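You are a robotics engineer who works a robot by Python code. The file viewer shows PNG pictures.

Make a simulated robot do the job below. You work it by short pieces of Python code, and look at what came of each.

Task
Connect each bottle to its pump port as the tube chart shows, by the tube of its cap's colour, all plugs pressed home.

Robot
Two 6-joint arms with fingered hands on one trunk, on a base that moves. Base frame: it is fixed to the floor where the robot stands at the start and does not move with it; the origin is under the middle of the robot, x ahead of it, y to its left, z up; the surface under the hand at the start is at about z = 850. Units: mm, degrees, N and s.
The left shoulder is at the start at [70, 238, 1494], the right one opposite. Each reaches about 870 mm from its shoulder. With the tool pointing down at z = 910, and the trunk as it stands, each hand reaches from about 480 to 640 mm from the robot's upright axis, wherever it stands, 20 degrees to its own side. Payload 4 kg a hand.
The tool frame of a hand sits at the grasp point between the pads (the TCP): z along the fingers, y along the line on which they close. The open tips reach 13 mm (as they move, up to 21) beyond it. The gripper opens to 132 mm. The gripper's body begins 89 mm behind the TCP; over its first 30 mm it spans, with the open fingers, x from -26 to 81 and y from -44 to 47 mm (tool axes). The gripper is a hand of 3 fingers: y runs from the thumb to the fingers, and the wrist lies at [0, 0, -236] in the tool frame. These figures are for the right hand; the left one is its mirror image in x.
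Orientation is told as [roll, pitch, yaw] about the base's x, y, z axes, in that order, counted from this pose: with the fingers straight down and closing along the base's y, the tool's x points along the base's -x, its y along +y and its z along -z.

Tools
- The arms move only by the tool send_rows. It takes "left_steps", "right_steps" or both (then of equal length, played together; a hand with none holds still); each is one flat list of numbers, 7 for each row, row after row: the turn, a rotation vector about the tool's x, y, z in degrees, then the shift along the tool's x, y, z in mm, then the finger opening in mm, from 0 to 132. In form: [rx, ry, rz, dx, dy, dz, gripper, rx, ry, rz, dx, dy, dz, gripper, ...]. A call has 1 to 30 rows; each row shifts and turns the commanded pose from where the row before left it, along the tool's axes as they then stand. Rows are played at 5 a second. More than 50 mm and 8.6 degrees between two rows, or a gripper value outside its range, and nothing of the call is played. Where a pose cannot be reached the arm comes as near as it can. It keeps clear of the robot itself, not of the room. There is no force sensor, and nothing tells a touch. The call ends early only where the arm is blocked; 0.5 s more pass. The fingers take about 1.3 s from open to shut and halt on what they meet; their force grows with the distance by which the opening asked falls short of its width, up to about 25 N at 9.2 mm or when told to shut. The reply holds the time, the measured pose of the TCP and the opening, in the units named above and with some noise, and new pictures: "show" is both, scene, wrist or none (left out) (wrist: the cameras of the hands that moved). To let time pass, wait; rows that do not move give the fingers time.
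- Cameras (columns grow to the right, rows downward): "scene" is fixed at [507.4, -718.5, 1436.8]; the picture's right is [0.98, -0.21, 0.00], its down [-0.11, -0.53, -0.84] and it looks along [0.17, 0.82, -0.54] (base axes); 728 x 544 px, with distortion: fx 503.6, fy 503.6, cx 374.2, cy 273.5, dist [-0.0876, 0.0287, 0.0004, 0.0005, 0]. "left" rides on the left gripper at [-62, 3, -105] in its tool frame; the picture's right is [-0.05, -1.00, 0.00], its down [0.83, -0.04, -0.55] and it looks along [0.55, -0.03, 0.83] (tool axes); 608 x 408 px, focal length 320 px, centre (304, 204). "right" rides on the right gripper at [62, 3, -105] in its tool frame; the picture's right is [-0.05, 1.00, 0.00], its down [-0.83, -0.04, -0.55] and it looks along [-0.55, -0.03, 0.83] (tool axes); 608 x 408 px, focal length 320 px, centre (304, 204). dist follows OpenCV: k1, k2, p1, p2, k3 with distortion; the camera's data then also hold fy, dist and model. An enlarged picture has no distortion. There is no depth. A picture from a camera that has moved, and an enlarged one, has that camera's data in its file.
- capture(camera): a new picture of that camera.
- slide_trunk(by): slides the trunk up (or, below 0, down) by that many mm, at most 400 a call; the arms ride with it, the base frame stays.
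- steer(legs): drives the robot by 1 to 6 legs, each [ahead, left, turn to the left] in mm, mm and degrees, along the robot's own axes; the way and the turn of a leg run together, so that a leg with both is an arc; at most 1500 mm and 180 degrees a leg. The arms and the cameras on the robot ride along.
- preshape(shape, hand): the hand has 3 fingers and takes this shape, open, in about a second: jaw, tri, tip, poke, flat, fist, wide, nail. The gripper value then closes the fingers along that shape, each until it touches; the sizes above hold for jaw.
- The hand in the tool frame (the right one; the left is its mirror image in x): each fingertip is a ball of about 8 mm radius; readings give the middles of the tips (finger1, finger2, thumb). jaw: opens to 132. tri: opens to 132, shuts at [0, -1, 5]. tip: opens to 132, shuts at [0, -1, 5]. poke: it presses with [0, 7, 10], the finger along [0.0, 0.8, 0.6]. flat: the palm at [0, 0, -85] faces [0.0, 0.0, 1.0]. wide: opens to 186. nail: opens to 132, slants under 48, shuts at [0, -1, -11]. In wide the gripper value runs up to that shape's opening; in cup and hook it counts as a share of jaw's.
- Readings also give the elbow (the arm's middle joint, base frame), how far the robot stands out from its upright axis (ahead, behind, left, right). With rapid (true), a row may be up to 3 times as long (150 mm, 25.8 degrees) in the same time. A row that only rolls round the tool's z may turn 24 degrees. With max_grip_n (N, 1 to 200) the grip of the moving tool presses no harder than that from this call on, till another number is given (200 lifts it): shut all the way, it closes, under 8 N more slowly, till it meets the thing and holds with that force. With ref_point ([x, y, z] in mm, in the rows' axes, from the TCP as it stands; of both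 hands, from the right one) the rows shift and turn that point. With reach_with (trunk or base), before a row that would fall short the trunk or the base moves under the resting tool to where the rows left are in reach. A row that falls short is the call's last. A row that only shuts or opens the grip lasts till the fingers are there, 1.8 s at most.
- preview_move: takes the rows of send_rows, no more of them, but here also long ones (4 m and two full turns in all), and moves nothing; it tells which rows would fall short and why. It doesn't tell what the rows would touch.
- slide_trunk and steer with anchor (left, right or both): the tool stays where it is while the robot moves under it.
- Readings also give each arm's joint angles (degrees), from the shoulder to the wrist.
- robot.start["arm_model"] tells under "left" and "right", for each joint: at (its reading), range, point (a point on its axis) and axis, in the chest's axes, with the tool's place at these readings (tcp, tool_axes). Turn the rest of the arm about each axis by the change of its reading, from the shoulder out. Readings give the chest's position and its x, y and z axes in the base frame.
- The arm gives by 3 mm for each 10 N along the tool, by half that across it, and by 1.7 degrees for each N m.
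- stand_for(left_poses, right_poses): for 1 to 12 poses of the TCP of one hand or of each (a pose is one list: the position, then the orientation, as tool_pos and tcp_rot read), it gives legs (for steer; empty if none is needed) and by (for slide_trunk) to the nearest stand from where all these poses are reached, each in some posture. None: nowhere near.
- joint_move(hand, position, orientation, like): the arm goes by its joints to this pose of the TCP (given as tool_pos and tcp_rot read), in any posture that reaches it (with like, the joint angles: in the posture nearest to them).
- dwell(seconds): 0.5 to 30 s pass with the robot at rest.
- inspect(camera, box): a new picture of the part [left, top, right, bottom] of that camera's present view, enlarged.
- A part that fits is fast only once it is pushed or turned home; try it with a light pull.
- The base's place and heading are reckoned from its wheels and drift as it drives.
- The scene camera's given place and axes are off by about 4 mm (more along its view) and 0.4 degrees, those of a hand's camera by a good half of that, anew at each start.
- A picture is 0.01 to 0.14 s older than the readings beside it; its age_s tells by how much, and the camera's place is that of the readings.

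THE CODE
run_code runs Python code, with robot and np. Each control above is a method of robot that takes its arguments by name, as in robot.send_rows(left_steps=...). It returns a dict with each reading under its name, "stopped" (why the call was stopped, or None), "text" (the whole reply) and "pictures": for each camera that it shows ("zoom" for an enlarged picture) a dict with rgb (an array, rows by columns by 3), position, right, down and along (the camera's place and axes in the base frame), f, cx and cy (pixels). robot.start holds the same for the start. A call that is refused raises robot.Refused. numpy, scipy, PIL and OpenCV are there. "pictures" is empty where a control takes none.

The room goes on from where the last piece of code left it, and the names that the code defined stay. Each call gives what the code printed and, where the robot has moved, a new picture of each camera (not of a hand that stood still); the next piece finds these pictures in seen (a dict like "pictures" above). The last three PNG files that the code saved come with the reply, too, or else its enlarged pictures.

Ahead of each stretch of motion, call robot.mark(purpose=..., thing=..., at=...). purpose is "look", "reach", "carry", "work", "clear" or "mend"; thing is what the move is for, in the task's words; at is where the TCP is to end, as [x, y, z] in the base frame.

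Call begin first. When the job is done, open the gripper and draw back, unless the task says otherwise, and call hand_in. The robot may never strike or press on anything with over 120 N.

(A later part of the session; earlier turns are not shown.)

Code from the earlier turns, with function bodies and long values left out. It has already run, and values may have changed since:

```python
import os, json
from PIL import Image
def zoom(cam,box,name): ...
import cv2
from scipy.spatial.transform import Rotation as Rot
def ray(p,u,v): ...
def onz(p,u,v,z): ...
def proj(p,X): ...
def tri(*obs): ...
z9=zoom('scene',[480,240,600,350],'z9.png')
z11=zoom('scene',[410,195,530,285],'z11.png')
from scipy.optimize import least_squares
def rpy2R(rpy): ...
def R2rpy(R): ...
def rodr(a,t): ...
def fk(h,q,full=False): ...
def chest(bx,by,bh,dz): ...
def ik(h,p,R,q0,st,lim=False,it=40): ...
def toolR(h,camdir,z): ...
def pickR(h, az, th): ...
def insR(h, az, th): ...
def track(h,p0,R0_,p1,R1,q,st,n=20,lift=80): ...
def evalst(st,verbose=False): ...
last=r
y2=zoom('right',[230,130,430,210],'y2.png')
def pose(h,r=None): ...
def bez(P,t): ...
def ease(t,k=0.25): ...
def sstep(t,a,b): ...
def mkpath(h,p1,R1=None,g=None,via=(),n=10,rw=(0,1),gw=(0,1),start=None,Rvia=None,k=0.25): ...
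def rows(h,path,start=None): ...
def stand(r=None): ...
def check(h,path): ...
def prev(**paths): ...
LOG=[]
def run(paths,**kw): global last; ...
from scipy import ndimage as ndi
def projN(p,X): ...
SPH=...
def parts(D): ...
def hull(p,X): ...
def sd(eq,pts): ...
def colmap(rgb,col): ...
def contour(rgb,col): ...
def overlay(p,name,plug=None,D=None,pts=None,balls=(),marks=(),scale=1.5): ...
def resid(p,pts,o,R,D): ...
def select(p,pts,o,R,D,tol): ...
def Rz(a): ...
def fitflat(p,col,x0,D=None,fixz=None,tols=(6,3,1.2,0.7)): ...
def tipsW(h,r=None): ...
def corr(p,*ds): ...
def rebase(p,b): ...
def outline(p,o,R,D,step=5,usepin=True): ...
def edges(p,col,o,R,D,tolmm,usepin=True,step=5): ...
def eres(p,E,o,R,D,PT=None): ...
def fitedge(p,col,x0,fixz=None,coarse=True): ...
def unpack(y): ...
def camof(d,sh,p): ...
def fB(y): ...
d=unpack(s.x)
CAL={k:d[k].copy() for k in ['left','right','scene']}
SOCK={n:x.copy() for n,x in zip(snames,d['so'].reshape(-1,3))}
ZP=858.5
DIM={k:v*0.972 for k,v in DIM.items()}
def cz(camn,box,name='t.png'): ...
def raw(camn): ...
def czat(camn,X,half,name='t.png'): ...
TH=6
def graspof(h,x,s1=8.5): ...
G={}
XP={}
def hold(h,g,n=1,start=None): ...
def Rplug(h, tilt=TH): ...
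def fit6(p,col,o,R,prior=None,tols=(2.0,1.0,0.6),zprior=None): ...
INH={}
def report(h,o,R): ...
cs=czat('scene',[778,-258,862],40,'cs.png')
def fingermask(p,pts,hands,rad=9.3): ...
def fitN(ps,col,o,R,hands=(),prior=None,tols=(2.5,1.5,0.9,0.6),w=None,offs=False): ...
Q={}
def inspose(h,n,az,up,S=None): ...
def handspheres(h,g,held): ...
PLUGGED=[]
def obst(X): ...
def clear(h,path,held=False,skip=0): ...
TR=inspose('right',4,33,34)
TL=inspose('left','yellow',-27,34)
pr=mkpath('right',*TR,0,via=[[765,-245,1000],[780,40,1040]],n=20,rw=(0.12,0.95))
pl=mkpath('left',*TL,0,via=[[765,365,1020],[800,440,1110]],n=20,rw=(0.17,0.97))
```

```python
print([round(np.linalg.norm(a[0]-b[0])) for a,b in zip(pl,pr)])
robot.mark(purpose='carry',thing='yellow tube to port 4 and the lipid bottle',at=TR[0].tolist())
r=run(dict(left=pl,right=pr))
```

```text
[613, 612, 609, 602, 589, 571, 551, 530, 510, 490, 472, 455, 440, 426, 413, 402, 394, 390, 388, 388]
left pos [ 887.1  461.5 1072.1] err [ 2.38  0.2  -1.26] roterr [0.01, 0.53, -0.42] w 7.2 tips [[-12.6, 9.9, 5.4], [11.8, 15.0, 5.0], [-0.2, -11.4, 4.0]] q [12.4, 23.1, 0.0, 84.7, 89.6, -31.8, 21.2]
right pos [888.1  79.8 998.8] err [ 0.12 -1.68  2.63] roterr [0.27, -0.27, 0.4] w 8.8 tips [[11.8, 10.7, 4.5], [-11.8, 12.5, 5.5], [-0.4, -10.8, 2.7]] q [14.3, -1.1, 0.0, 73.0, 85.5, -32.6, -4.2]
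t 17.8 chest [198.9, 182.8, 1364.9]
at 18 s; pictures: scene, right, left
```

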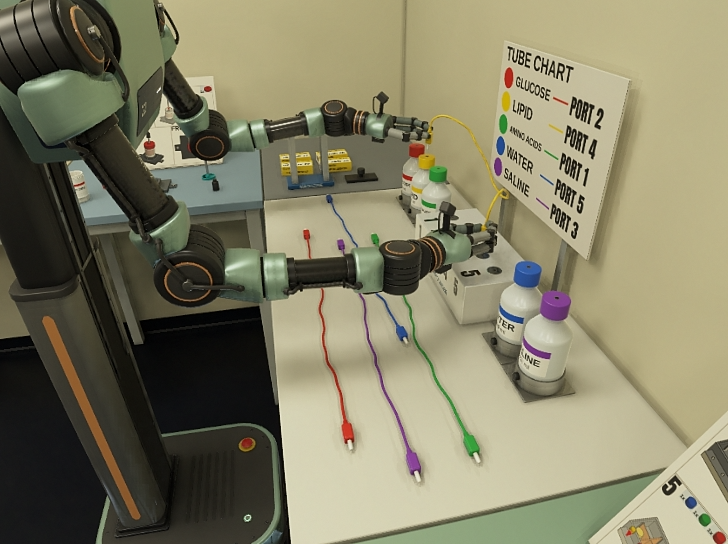

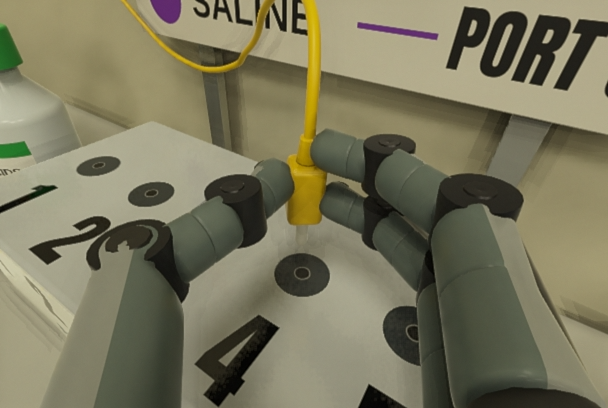

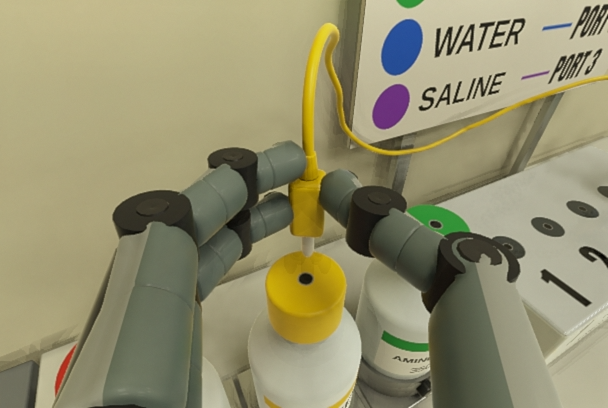

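```python
def plugW(h):
    p,R=pose(h); return p+R@INH[h][0],R@INH[h][1]
HQ={};SQ={}
for h,n in [('right',4),('left','yellow')]:
    o,R=plugW(h)
    HQ[h]=czat(h,o+R[:,0]*6,42)
    SQ[h]=czat('scene',o+R[:,0]*6,55)
    o,R,E,rms=fitN([HQ[h]],'yellow',o,R,[h]); report(h,o,R); print(rms,'tip',o+R[:,0]*DIM['P'],'axis',R[:,0])
    overlay(HQ[h],h+'.png',(o,R),pts=E[0][:,1:],marks=[SOCK[n]])
    overlay(SQ[h],h+'s.png',(o,R),marks=[SOCK[n]],scale=1)
def montage(names,out):
    ims=[Image.open(n) for n in names]; W_=sum(i.width for i in ims); H_=max(i.height for i in ims); m=Image.new('RGB',(W_,H_)); x=0
    for i in ims: m.paste(i,(x,0)); x+=i.width
    m.save(out)
montage(['rights.png','lefts.png'],'m.png'); Image.open('right.png').save('a.png'); Image.open('left.png').save('b.png')
```

```text
right front [895.79  82.22 976.44] in tool [-21.85   0.08   9.35] rot vs nominal(plug axes) [-6.26 -4.04 -6.55] tips in plug frame [[-34.7, 6.4, 4.7], [-11.5, 10.7, 4.8], [-20.3, -13.8, 4.5]]
0.192676166996102 tip [895.09  82.05 960.91] axis [-0.05 -0.01 -1.  ]
left front [ 893.27  460.41 1049.24] in tool [22.24  0.89  8.14] rot vs nominal(plug axes) [ 5.2  -2.37  3.51] tips in plug frame [[-35.4, -6.8, 1.3], [-11.4, -13.2, 3.7], [-21.9, 13.8, 1.5]]
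0.1283415162468588 tip [ 892.67  460.44 1033.7 ] axis [-0.04  0.   -1.  ]
at 18 s; pictures: m.png, a.png, b.png
```

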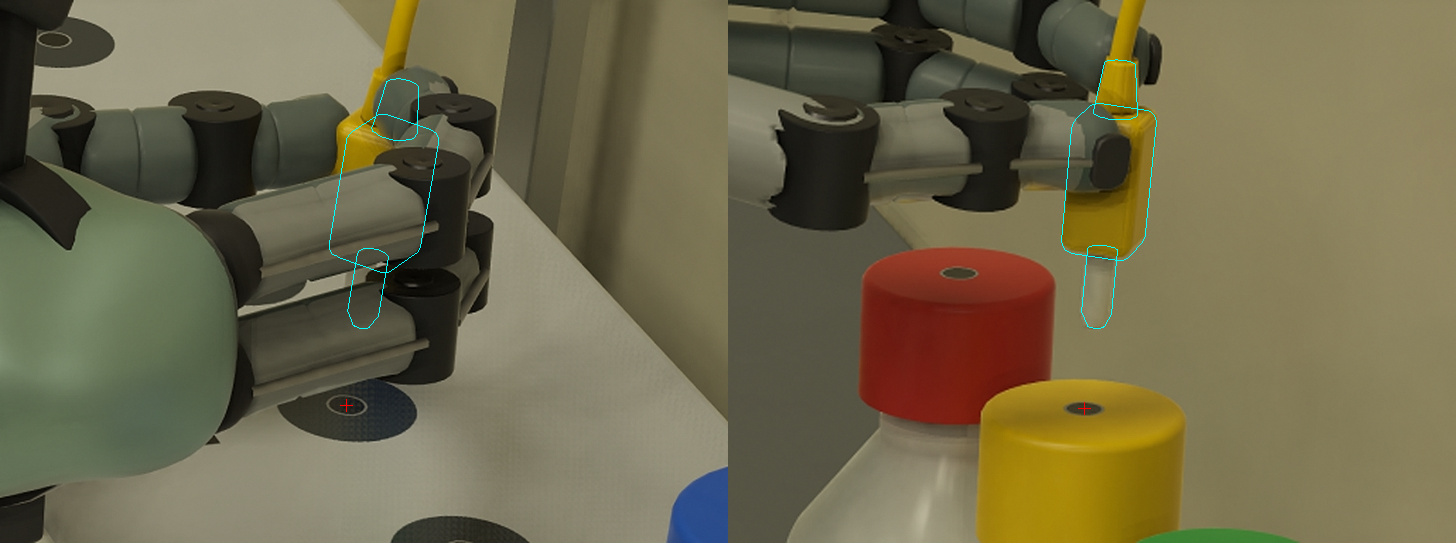

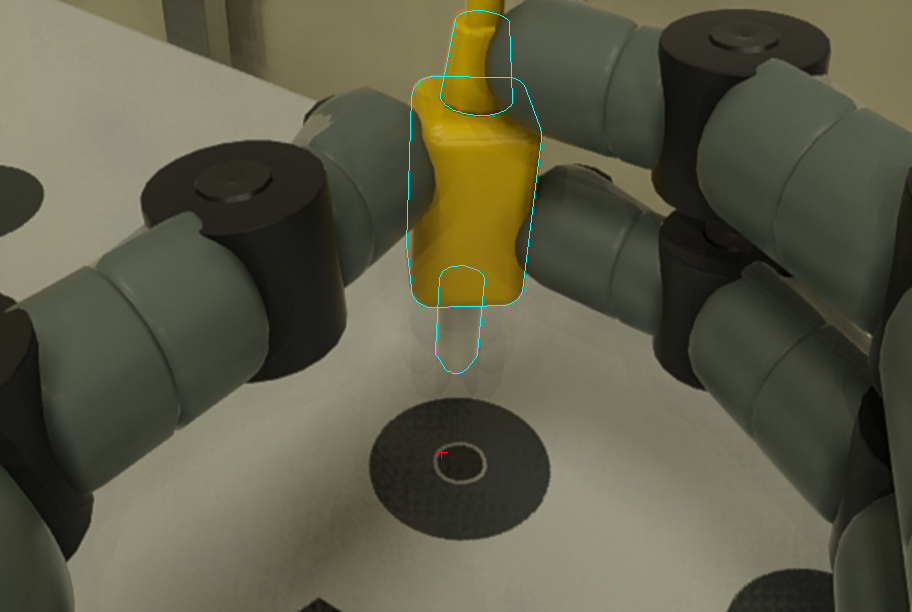

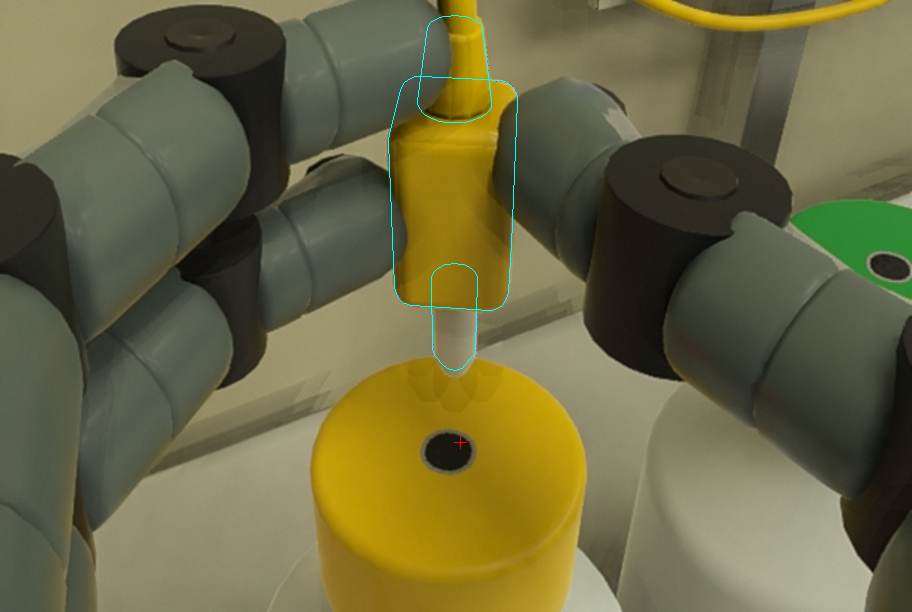

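```python
def ringpts(p,c,rad,tolmm,sign,n=72):
    img=cv2.GaussianBlur(p['rgb'].astype(np.float32).mean(2),(0,0),0.7); out=[]
    rr=np.arange(rad-tolmm,rad+tolmm,0.03)
    for a in np.arange(n)*2*np.pi/n:
        u=projN(p,c+rr[:,None]*np.array([np.cos(a),np.sin(a),0])); v=ndi.map_coordinates(img,[u[:,1]-.5,u[:,0]-.5],order=1,mode='nearest')
        g=ndi.gaussian_filter1d(v,3,order=1)*sign/0.03; i=g.argmax()
        if g[i]>15 and 2<i<len(rr)-3: out.append(u[i])
    return np.array(out).reshape(-1,2)
def backz(p,U,z):
    D_=((U[:,0]-p['cx'])/p['f'])[:,None]*p['right']+((U[:,1]-p['cy'])/p['f'])[:,None]*p['down']+p['along']
    return p['position']+D_*((z-p['position'][2])/D_[:,2])[:,None]
def fitring(p,c,rad,sign=1,tols=(1.2,0.6),hands=()):
    c=np.array(c,float)
    for tol in tols:
        U=ringpts(p,c,rad,tol,sign); U=U[fingermask(p,U,hands)]; X=backz(p,U,c[2])[:,:2]
        s=least_squares(lambda y:np.linalg.norm(X-y[:2],axis=1)-y[2],[c[0],c[1],rad],loss='soft_l1',f_scale=0.05); c[:2]=s.x[:2]; rad=s.x[2]
    return c,rad,len(U),np.median(np.abs(s.fun))
def darkhole(p,c,search=6):
    img=cv2.GaussianBlur(p['rgb'].astype(np.float32).mean(2),(0,0),0.8); best=None; A=np.arange(24)*np.pi/12; U=np.c_[np.cos(A),np.sin(A),0*A]
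    def m(cc,r_): u=projN(p,cc+U*r_); return ndi.map_coordinates(img,[u[:,1]-.5,u[:,0]-.5],order=1,mode='nearest')
    for dx in np.arange(-search,search+.1,.3):
        for dy in np.arange(-search,search+.1,.3):
            cc=np.array(c)+[dx,dy,0]; sc=np.percentile(m(cc,3.85)-np.maximum(m(cc,2.8),m(cc,1.5)),30)
            if best is None or sc>best[0]: best=(sc,cc)
    return best[1]
q=corr(y2,CAL['right'],d['sh'][18:24])
for n in (5,4,3): print('ref',n,fitring(q,SOCK[n],14,1,(2,.7)),fitring(q,SOCK[n],3.5,1,(.8,.4)))
for n in (5,4,3): print('ref scene',n,fitring(corr(z11,CAL['scene']),SOCK[n],14,1,(2,.7)))
for n in ('purple','blue'): print('ref scene',n,fitring(corr(z9,CAL['scene']),SOCK[n],3.5,1,(.8,.4)))
c=darkhole(HQ['right'],SOCK[4]); print(c,fitring(HQ['right'],c,14,1,(2,.7),['right']),fitring(HQ['right'],c,3.5,1,(.8,.4)))
c=darkhole(HQ['left'],SOCK['yellow']); print(c,fitring(HQ['left'],c,3.5,1,(.8,.4)))
```

```text
ref 5 (array([895.23,  25.48, 941.28]), np.float64(13.967555159931019), 72, np.float64(0.041829088166815964)) (array([895.41,  25.43, 941.28]), np.float64(3.4581713697099263), 72, np.float64(0.04517352731768143))
ref 4 (array([894.76,  83.51, 941.27]), np.float64(13.961655637003703), 72, np.float64(0.03696570825707113)) (array([894.94,  83.53, 941.27]), np.float64(3.4572777248413207), 72, np.float64(0.04305736984895914))
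ref 3 (array([894.28, 141.44, 941.27]), np.float64(13.932883322115291), 72, np.float64(0.04294486062712011)) (array([894.49, 141.57, 941.27]), np.float64(3.4511598037528493), 72, np.float64(0.04492942990604165))
ref scene 5 (array([895.11,  24.91, 941.28]), np.float64(14.005017652437049), 72, np.float64(0.041113751712362756))
ref scene 4 (array([894.6 ,  82.88, 941.27]), np.float64(13.979488325729195), 72, np.float64(0.04782751713784972))
ref scene 3 (array([894.1 , 140.81, 941.27]), np.float64(13.9788209844043), 72, np.float64(0.058420287367531465))
ref scene purple (array([ 896.99, -178.73, 1016.85]), np.float64(3.484002183071201), 72, np.float64(0.044649697949278755))
ref scene blue (array([ 896.15,  -88.75, 1016.85]), np.float64(3.4373710207032304), 72, np.float64(0.0488403581053265))
[894.77  79.88 941.27] (array([894.52,  79.79, 941.27]), np.float64(13.903492083519147), 72, np.float64(0.030004315080218724)) (array([894.78,  79.95, 941.27]), np.float64(3.477626316994231), 72, np.float64(0.03848425269998512))
[ 890.51  462.17 1016.85] (array([ 890.54,  462.2 , 1016.85]), np.float64(3.467144388275781), 72, np.float64(0.043439712675441555))
at 18 s; pictures: none, as the robot has not moved
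```

```python
def holefit(h,n,q,z=None):
    S=SOCK[n].copy()
    if z is not None: S[2]=z
    c=darkhole(q,S)
    if isinstance(n,int):
        c2,rad,N,_=fitring(q,c,14,1,(1.5,.6),[h]); k=13.97/rad if N>30 else 1; c=c2 if N>30 else c
    else:
        c,rad,N,_=fitring(q,c,3.5,1,(.6,.4)); k=1+(3.465/rad-1)*0.3
    print(' hole',n,c,'rad %.2f N %d'%(rad,N))
    return q['position']+(c-q['position'])*k
def tied(sq,n,H_):
    c=darkhole(sq,SOCK[n],3); q=dict(sq); q['position']=sq['position']+H_-c; return q
HOLE={}
for h,n in [('right',4),('left','yellow')]:
    HOLE[h]=holefit(h,n,HQ[h]); sq=tied(SQ[h],n,HOLE[h])
    o,R=plugW(h)
    o,R,E,rms=fitN([HQ[h],sq],'yellow',o,R,[h],tols=(1.2,.8,.6),prior=[2,2,1,4,3,5]); report(h,o,R); print(rms,len(E[1]),'tip-hole',o+R[:,0]*DIM['P']-HOLE[h],'axis',R[:,0]*57.3,'hole',HOLE[h])
    overlay(HQ[h],h+'.png',(o,R),pts=E[0][:,1:],marks=[HOLE[h]])
    overlay(sq,h+'s.png',(o,R),pts=E[1][:,1:],marks=[HOLE[h]],scale=2)
Image.open('rights.png').crop((400,50,1100,900)).save('a.png'); Image.open('lefts.png').crop((450,50,1150,900)).save('b.png'); montage(['a.png','b.png'],'m.png'); montage(['right.png','left.png'],'m2.png')
os.remove('a.png'); os.remove('b.png')
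```

```text
hole 4 [894.52  79.79 941.27] rad 13.90 N 72
right front [895.15  81.85 977.12] in tool [-21.22   0.1    8.57] rot vs nominal(plug axes) [-6.73 -3.63 -6.63] tips in plug frame [[-34.1, 6.4, 3.7], [-10.8, 10.8, 4.1], [-19.7, -13.7, 3.5]]
0.15287881340939985 7 tip-hole [-0.42  1.72 20.91] axis [ -2.32  -0.34 -57.25] hole [894.95  80.04 940.67]
 hole yellow [ 890.54  462.2  1016.85] rad 3.47 N 72
left front [ 892.11  461.07 1050.47] in tool [21.16  1.    6.69] rot vs nominal(plug axes) [ 4.85 -3.38  3.7 ] tips in plug frame [[-34.3, -6.8, 0.4], [-10.3, -13.2, 2.4], [-20.6, 13.8, 0.6]]
0.17861464146133002 91 tip-hole [ 0.73 -1.03 18.06] axis [ -3.17   0.41 -57.21] hole [ 890.52  462.21 1016.88]
at 18 s; pictures: lefts.png, m.png, m2.png
```

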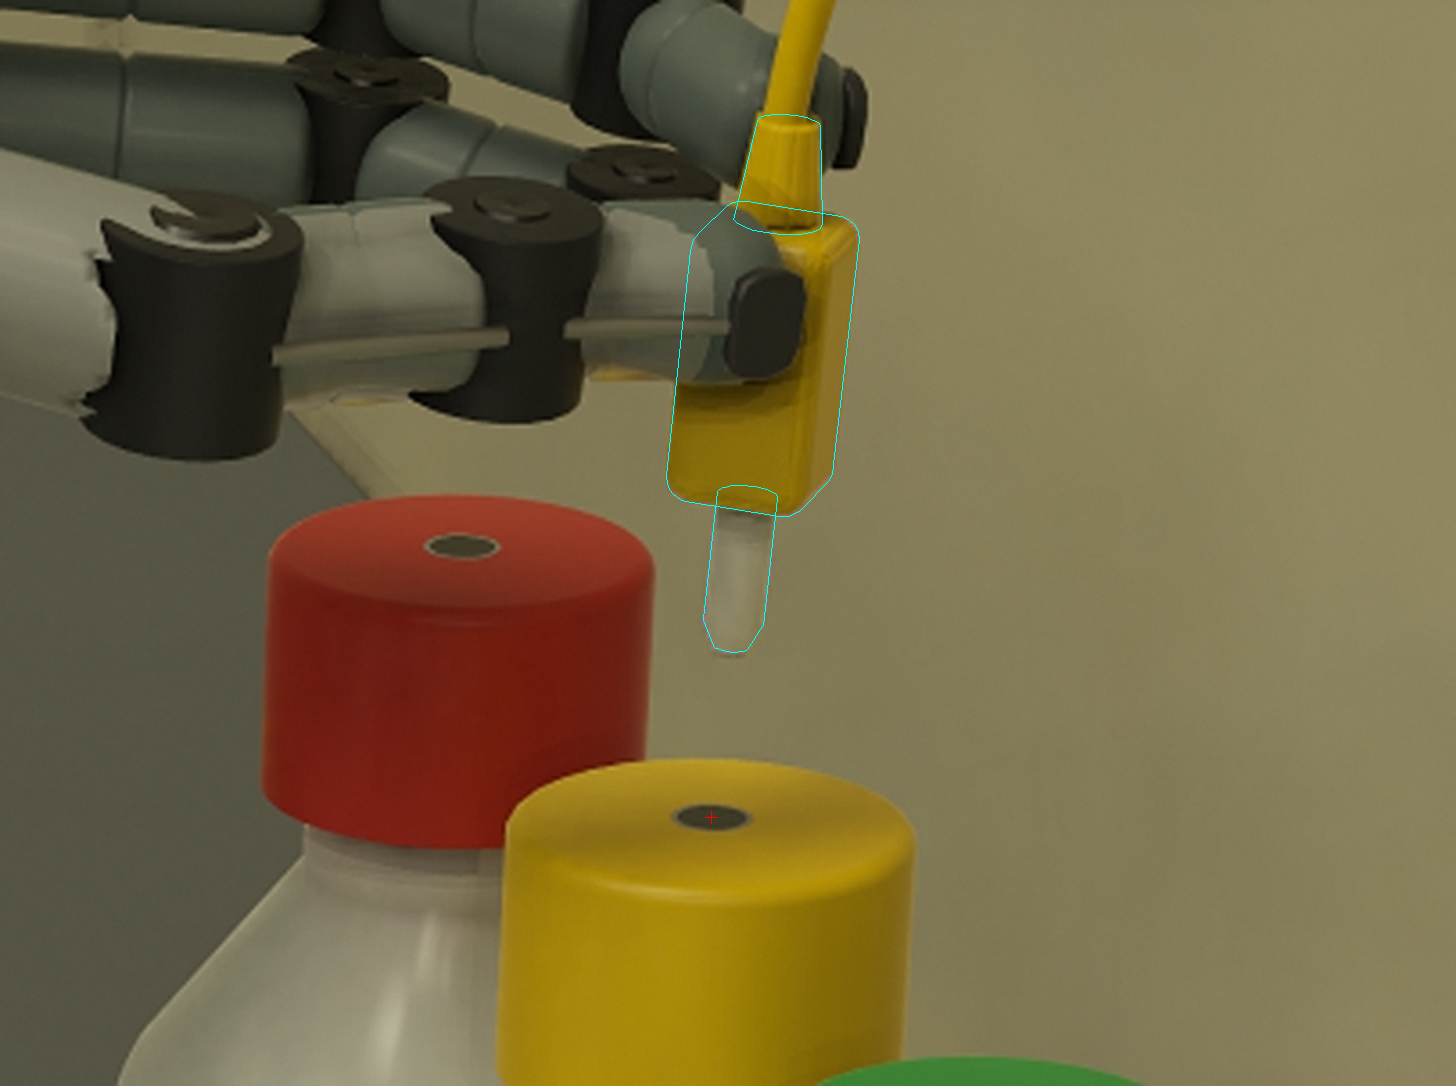

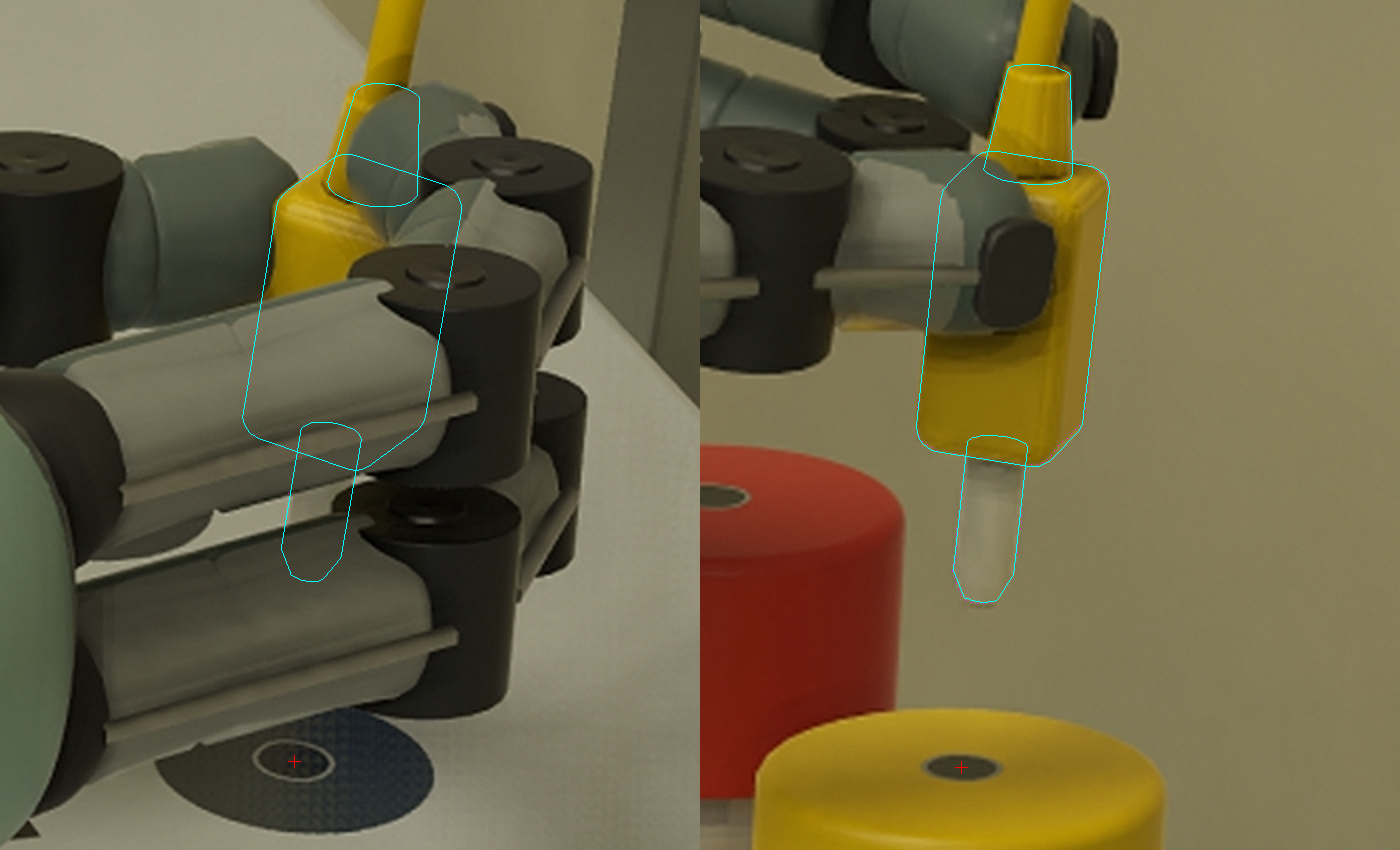

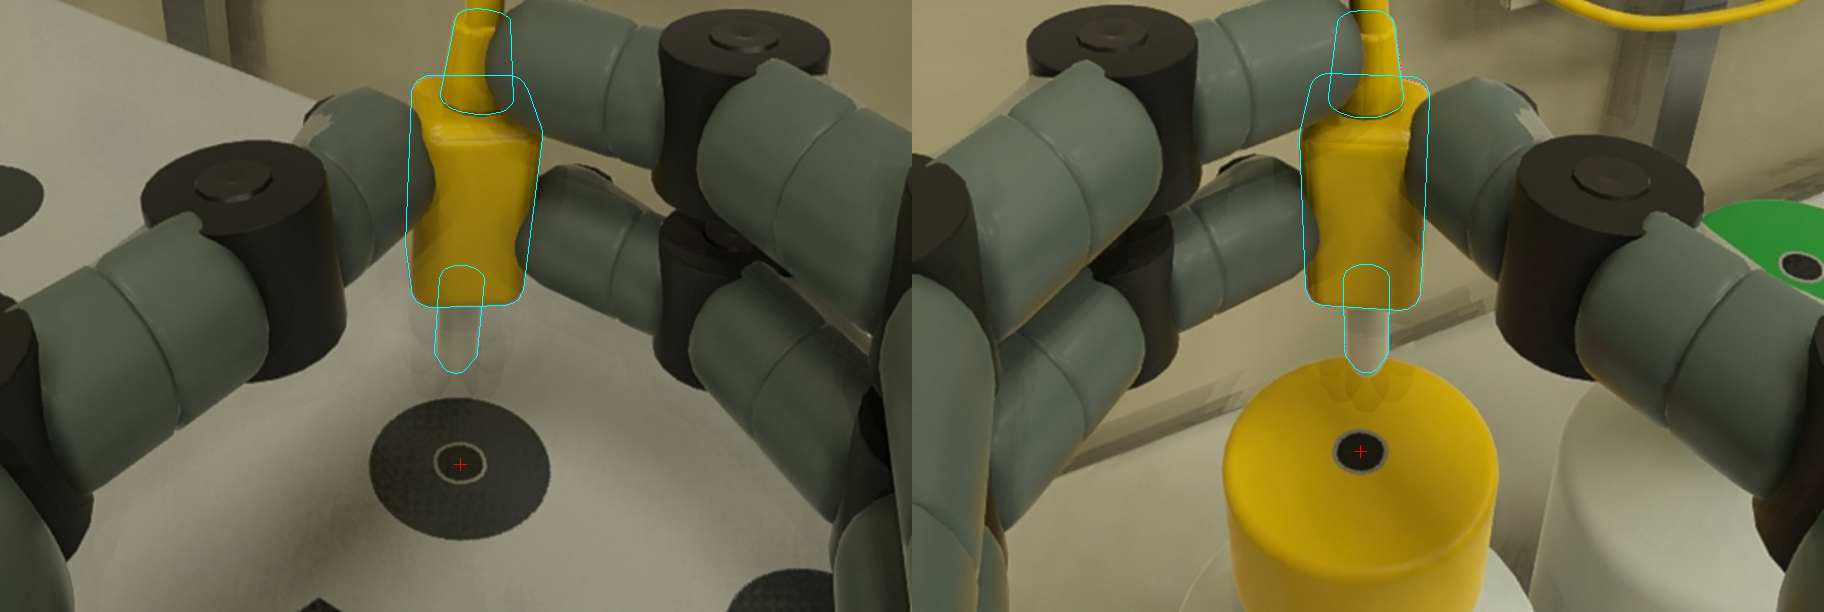

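```python
INH['right']=(np.array([-20.7,0.1,7.8]),INH['right'][1])
def upright(h,lean=1.0):
    o,R=plugW(h); p,Rt=pose(h); hd=Rt[:,2].copy(); hd[2]=0; hd/=np.linalg.norm(hd)
    a=np.array([0,0,-1.])-hd*np.radians(lean); a/=np.linalg.norm(a)
    v=np.cross(R[:,0],a); return Rot.from_rotvec(v).as_matrix()@Rt
def tipto(h,X,Rt):
    o,R=INH[h]; return np.array(X)-Rt@(o+R[:,0]*DIM['P']),Rt
paths={}
for h in HOLE:
    Rt=upright(h); T=tipto(h,HOLE[h]+[0,0,3.0],Rt); paths[h]=mkpath(h,*T,0,via=[T[0]+[0,0,8]],n=4)
    clear(h,[(T[0]-[0,0,18.6],Rt,10)])
    print(h,'tilt',np.degrees(np.arcsin(-Rt[2,2])),'roll',np.degrees(np.arcsin(Rt[2,1])))
robot.mark(purpose='carry',thing='yellow plugs to port 4 and the lipid bottle',at=paths['right'][-1][0].tolist())
r=run(paths)
def measure(h,n,col,show=True,scene=False):
    o,R=plugW(h); q=czat(h,o+R[:,0]*4,36); HQ[h]=q
    o2,R2,E,rms=fitN([q],col,o,R,[h],tols=(1.2,.8,.6),prior=[1.5,1.5,0.15,2,0.7,3])
    print(h,'plug moved (plug axes)',R.T@(o2-o),np.degrees(Rot.from_matrix(R.T@R2).as_rotvec()),'rms %.2f'%rms)
    return q,o2,R2,E[0]
for h,n in [('right',4),('left','yellow')]:
    q,o,R,E=measure(h,n,'yellow'); H_=holefit(h,n,q,HOLE[h][2]); print(H_,'tip-hole',o+R[:,0]*DIM['P']-H_)
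    overlay(q,h+'.png',(o,R),marks=[H_])
montage(['right.png','left.png'],'m2.png')
```

```text
right clear {'pump': (1.2, 0)}
right tilt 2.9598468099706845 roll 6.396019715955439
left clear {'yellow': (1.5, 0), 'red': (8.4, 0)}
left tilt 3.4605009080586684 roll 3.5514116275397245
right pos [887.1  79.2 980.1] err [-1.12  0.64 -0.06] roterr [-0.38, 0.22, 0.05] w 8.8 tips [[11.8, 10.7, 4.5], [-11.8, 12.5, 5.5], [-0.4, -10.8, 2.7]] q [15.2, -0.9, 0.0, 67.8, 94.2, -32.6, -14.7]
left pos [ 884.9  461.8 1056.8] err [-0.   -0.7  -0.05] roterr [-0.07, 0.02, 0.13] w 7.2 tips [[-12.6, 9.9, 5.4], [11.8, 15.0, 5.0], [-0.2, -11.4, 4.0]] q [11.8, 22.2, 0.0, 81.3, 99.0, -31.0, 9.3]
t 19.1 chest [199.0, 183.0, 1364.9]
right plug moved (plug axes) [-0.05  1.02 -0.01] [-0.04 -0.03 -0.4 ] rms 0.17
 hole 4 [893.66  79.47 940.67] rad 13.77 N 67
[894.98  80.23 939.15] tip-hole [-0.7  -0.48  4.48]
left plug moved (plug axes) [ 1.59 -1.58 -0.01] [-0.48  0.07 -0.23] rms 0.22
 hole yellow [ 890.83  463.39 1016.88] rad 3.47 N 54
[ 890.77  463.42 1016.95] tip-hole [ 0.62 -0.55  1.29]
at 19 s; pictures: scene, right, left, t.png, left.png, m2.png
```

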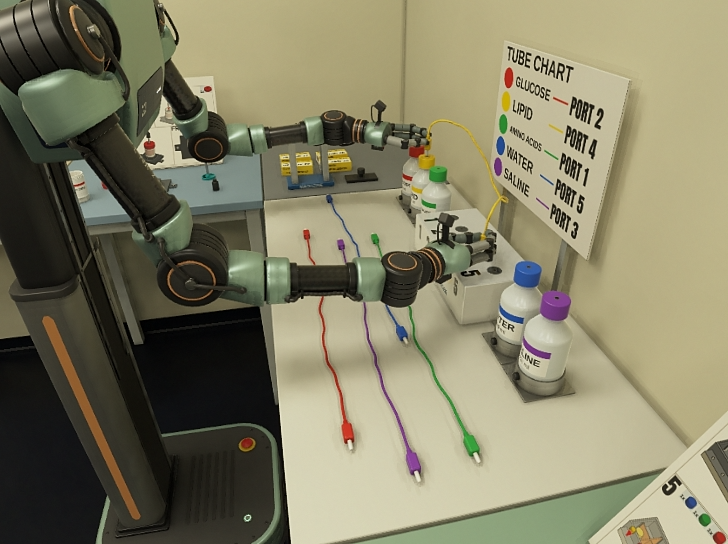

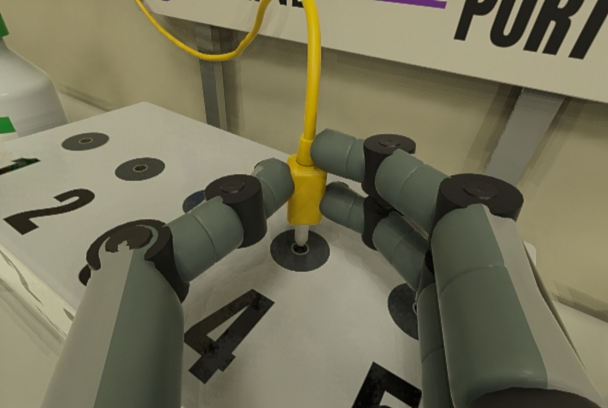

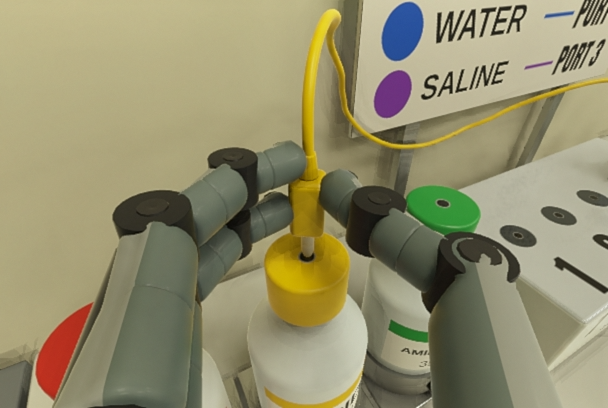

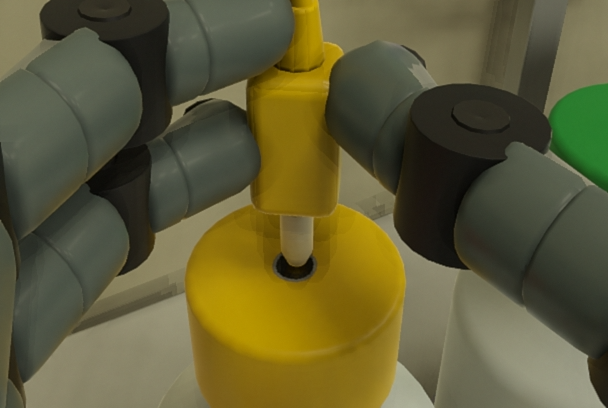

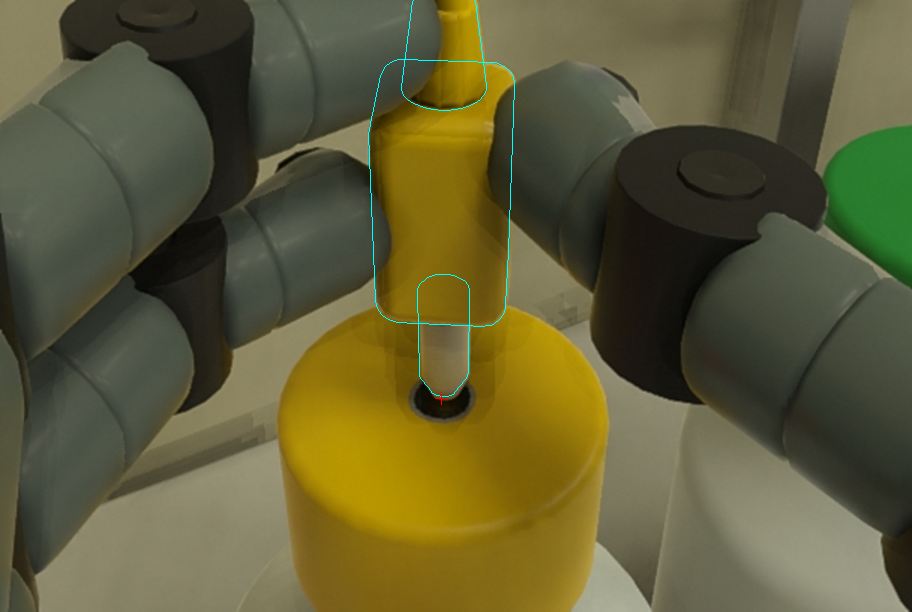

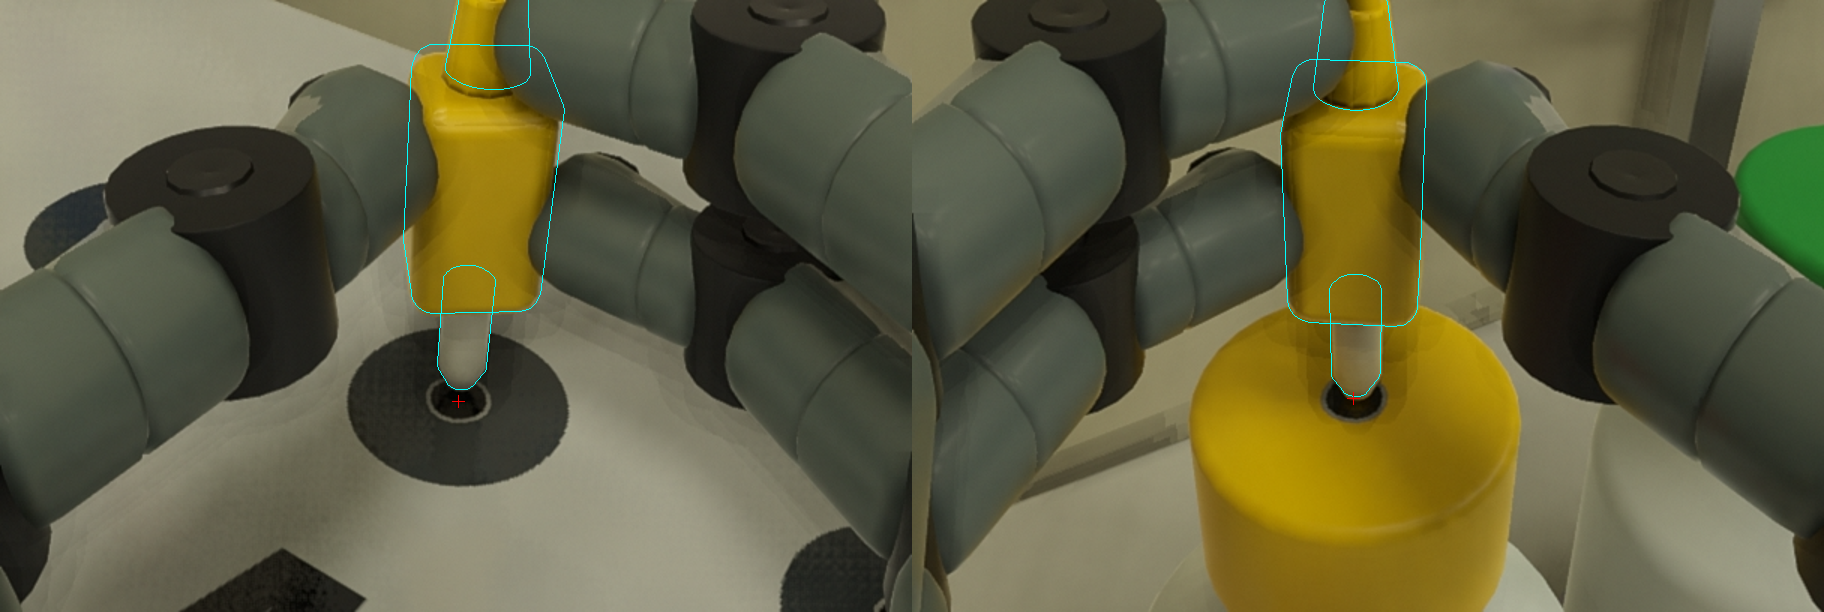

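```python
CT={}
for h in ('left','right'):
    Ps=[];Rs=[]
    for r_ in LOG:
        if h in r_['pictures']:
            c=r_['pictures'][h]; p,R=pose(h,r_); Ps.append(R.T@(c['position']-p)); Rs.append(R.T@np.c_[c['right'],c['down'],c['along']])
    print(h,len(Ps),np.array(Ps))
CAMT={'left':dict(position=np.array([-62,3,-105.])),'right':dict(position=np.array([62,3,-105.]))}
for h in CAMT:
    c=robot.start['pictures'][h]; p,R=pose(h,robot.start); print(h,R.T@(c['position']-p),np.round(R.T@np.c_[c['right'],c['down'],c['along']],4).tolist())
robot.mark(purpose='work',thing='press the yellow plugs home',at=(pose('right')[0]-[0,0,19]).tolist())
def press(h,dxy,depth,n=6,g=0):
    p,R=pose(h); out=[]
    for i in range(1,n+1):
        u=ease(i/n,0.2); out.append((p+[dxy[0]*min(1,i/1.),dxy[1]*min(1,i/1.),-depth*u],R,g))
    return out
r=run(dict(right=press('right',(0,0.1),22),left=press('left',(-0.6,0.5),20)))
ims=[]
for h in ('right','left'):
    czat(h,HOLE[h]+[0,0,12],36,h+'.png')
montage(['right.png','left.png'],'m2.png')
czat('scene',HOLE['right']+[0,0,12],45,'rights.png');czat('scene',HOLE['left']+[0,0,12],45,'lefts.png'); montage(['rights.png','lefts.png'],'m.png')
```

```text
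left 0 []
right 0 []
left [ -60.33    2.11 -104.01] [[-0.0534, 0.832, 0.5523], [-0.9986, -0.0435, -0.0309], [-0.0016, -0.5531, 0.8331]]
right [  61.61    3.09 -105.1 ] [[-0.0503, -0.8302, -0.5551], [0.9987, -0.042, -0.0275], [-0.0004, -0.5559, 0.8313]]
right pos [886.9  79.3 965.3] err [-0.2  0.   7.2] roterr [0.18, -0.56, -0.06] w 9.3 tips [[11.8, 10.7, 4.5], [-11.8, 12.5, 5.5], [-0.4, -10.8, 2.7]] q [16.7, -0.9, 0.0, 62.2, 101.1, -33.3, -22.7]
left pos [ 882.9  462.2 1044.5] err [-1.4 -0.1  7.7] roterr [-0.11, -0.87, 0.07] w 7.2 tips [[-12.6, 9.9, 5.4], [12.0, 13.8, 6.0], [-0.2, -11.4, 4.0]] q [12.3, 21.0, 0.0, 77.4, 104.5, -31.5, 1.6]
t 20.6 chest [193.3, 181.5, 1364.6]
at 21 s; pictures: scene, right, left, rights.png, lefts.png, m.png
```

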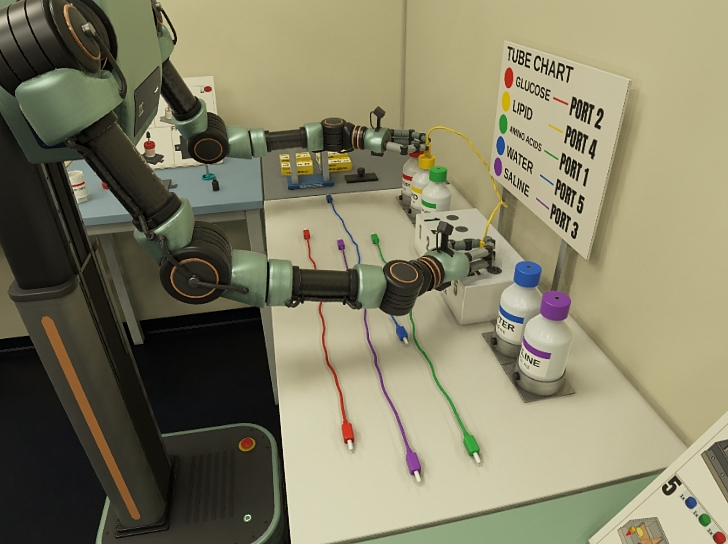

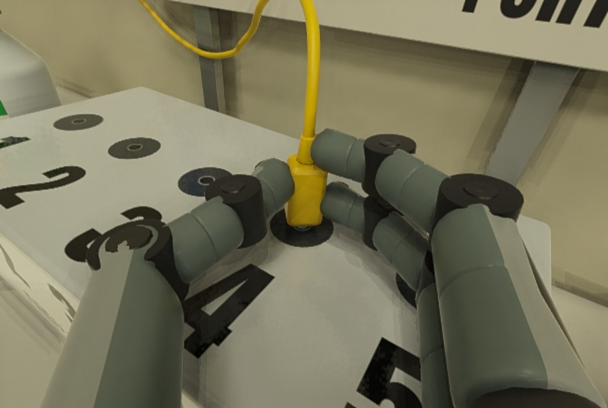

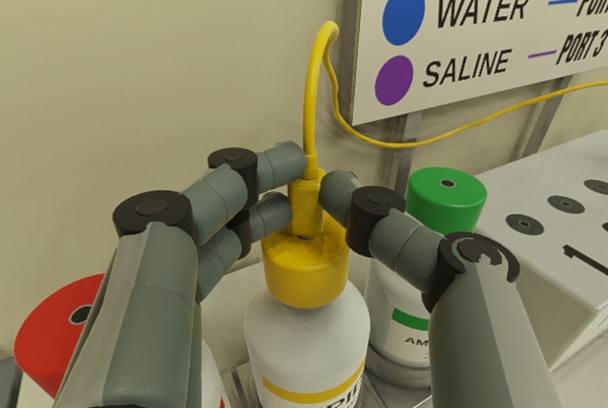

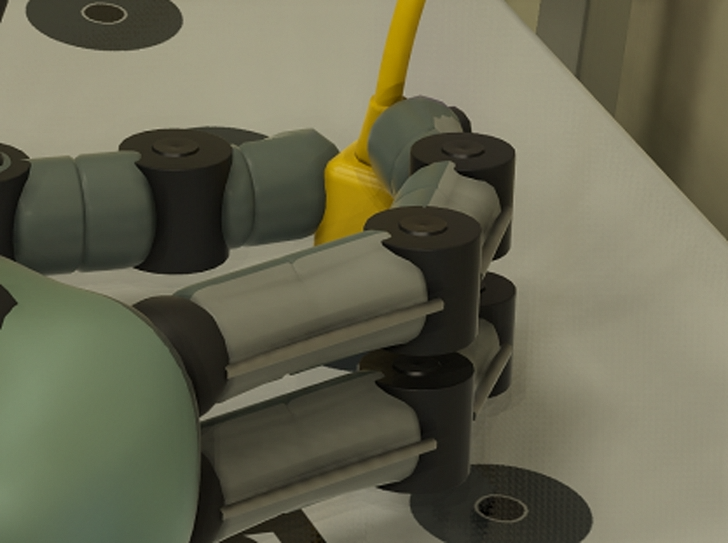

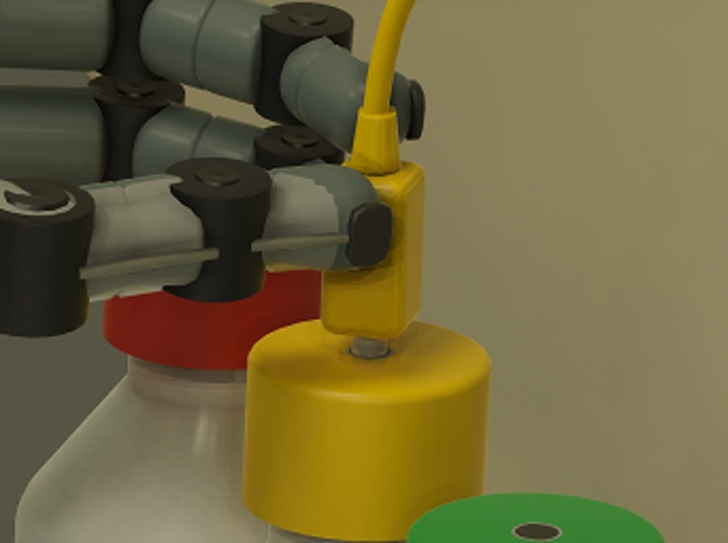

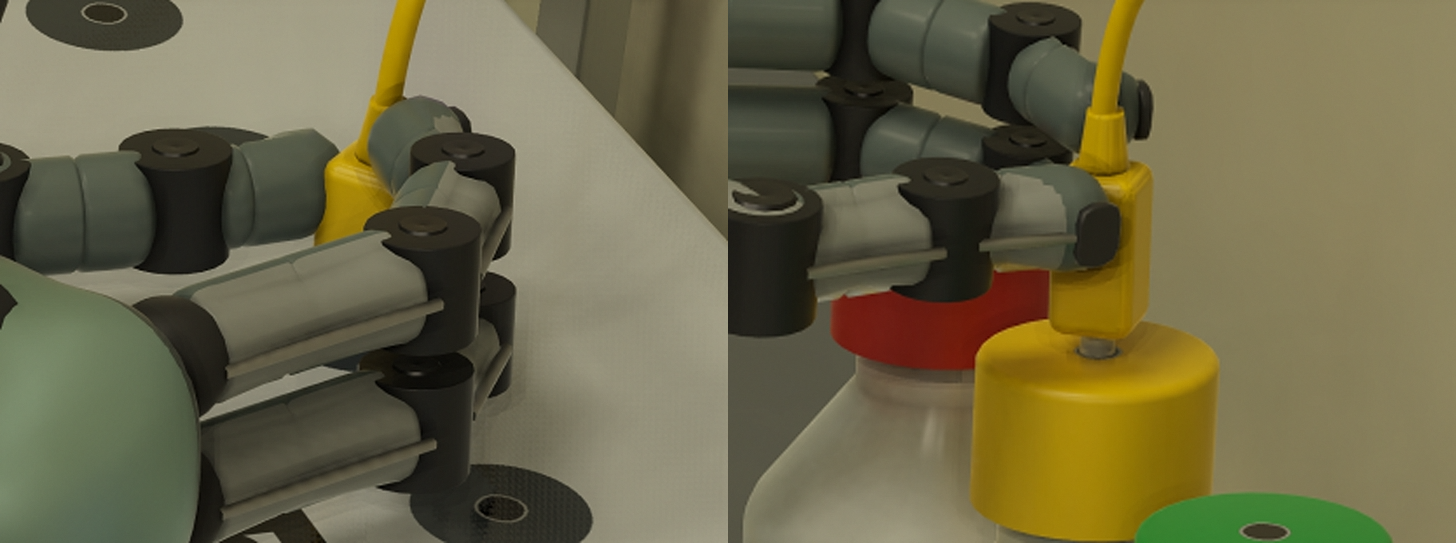

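```python
robot.mark(purpose='work',thing='press the yellow plugs home',at=(pose('right')[0]-[0,0,4.5]).tolist())
r=run(dict(right=press('right',(0,0),6,3),left=press('left',(0,0),6,3)))
def look2(hs=('right','left')):
    for h in hs:
        czat(h,HOLE[h]+[0,0,12],36,h+'.png'); czat('scene',HOLE[h]+[0,0,12],45,h+'s.png')
    montage([h+'.png' for h in hs],'m2.png'); montage([h+'s.png' for h in hs],'m.png')
    for f in [h+'.png' for h in hs]+[h+'s.png' for h in hs]: os.remove(f)
look2()
```

```text
right pos [887.1  79.8 961.2] err [0.2 0.5 1.9] roterr [0.37, -0.32, -0.08] w 9.3 tips [[11.8, 10.7, 4.5], [-11.8, 12.5, 5.5], [-0.4, -10.8, 2.7]] q [17.2, -0.9, 0.0, 60.4, 103.9, -33.7, -25.6]
left pos [ 882.1  462.5 1039.4] err [-0.8  0.3  0.9] roterr [-0.09, -0.05, -0.2] w 7.2 tips [[-12.6, 9.9, 5.4], [12.0, 13.8, 6.0], [-0.2, -11.4, 4.0]] q [12.5, 20.8, 0.0, 76.3, 105.7, -31.7, -0.1]
t 21.8 chest [193.8, 183.8, 1364.0]
at 22 s; pictures: scene, right, left, m2.png, m.png
```

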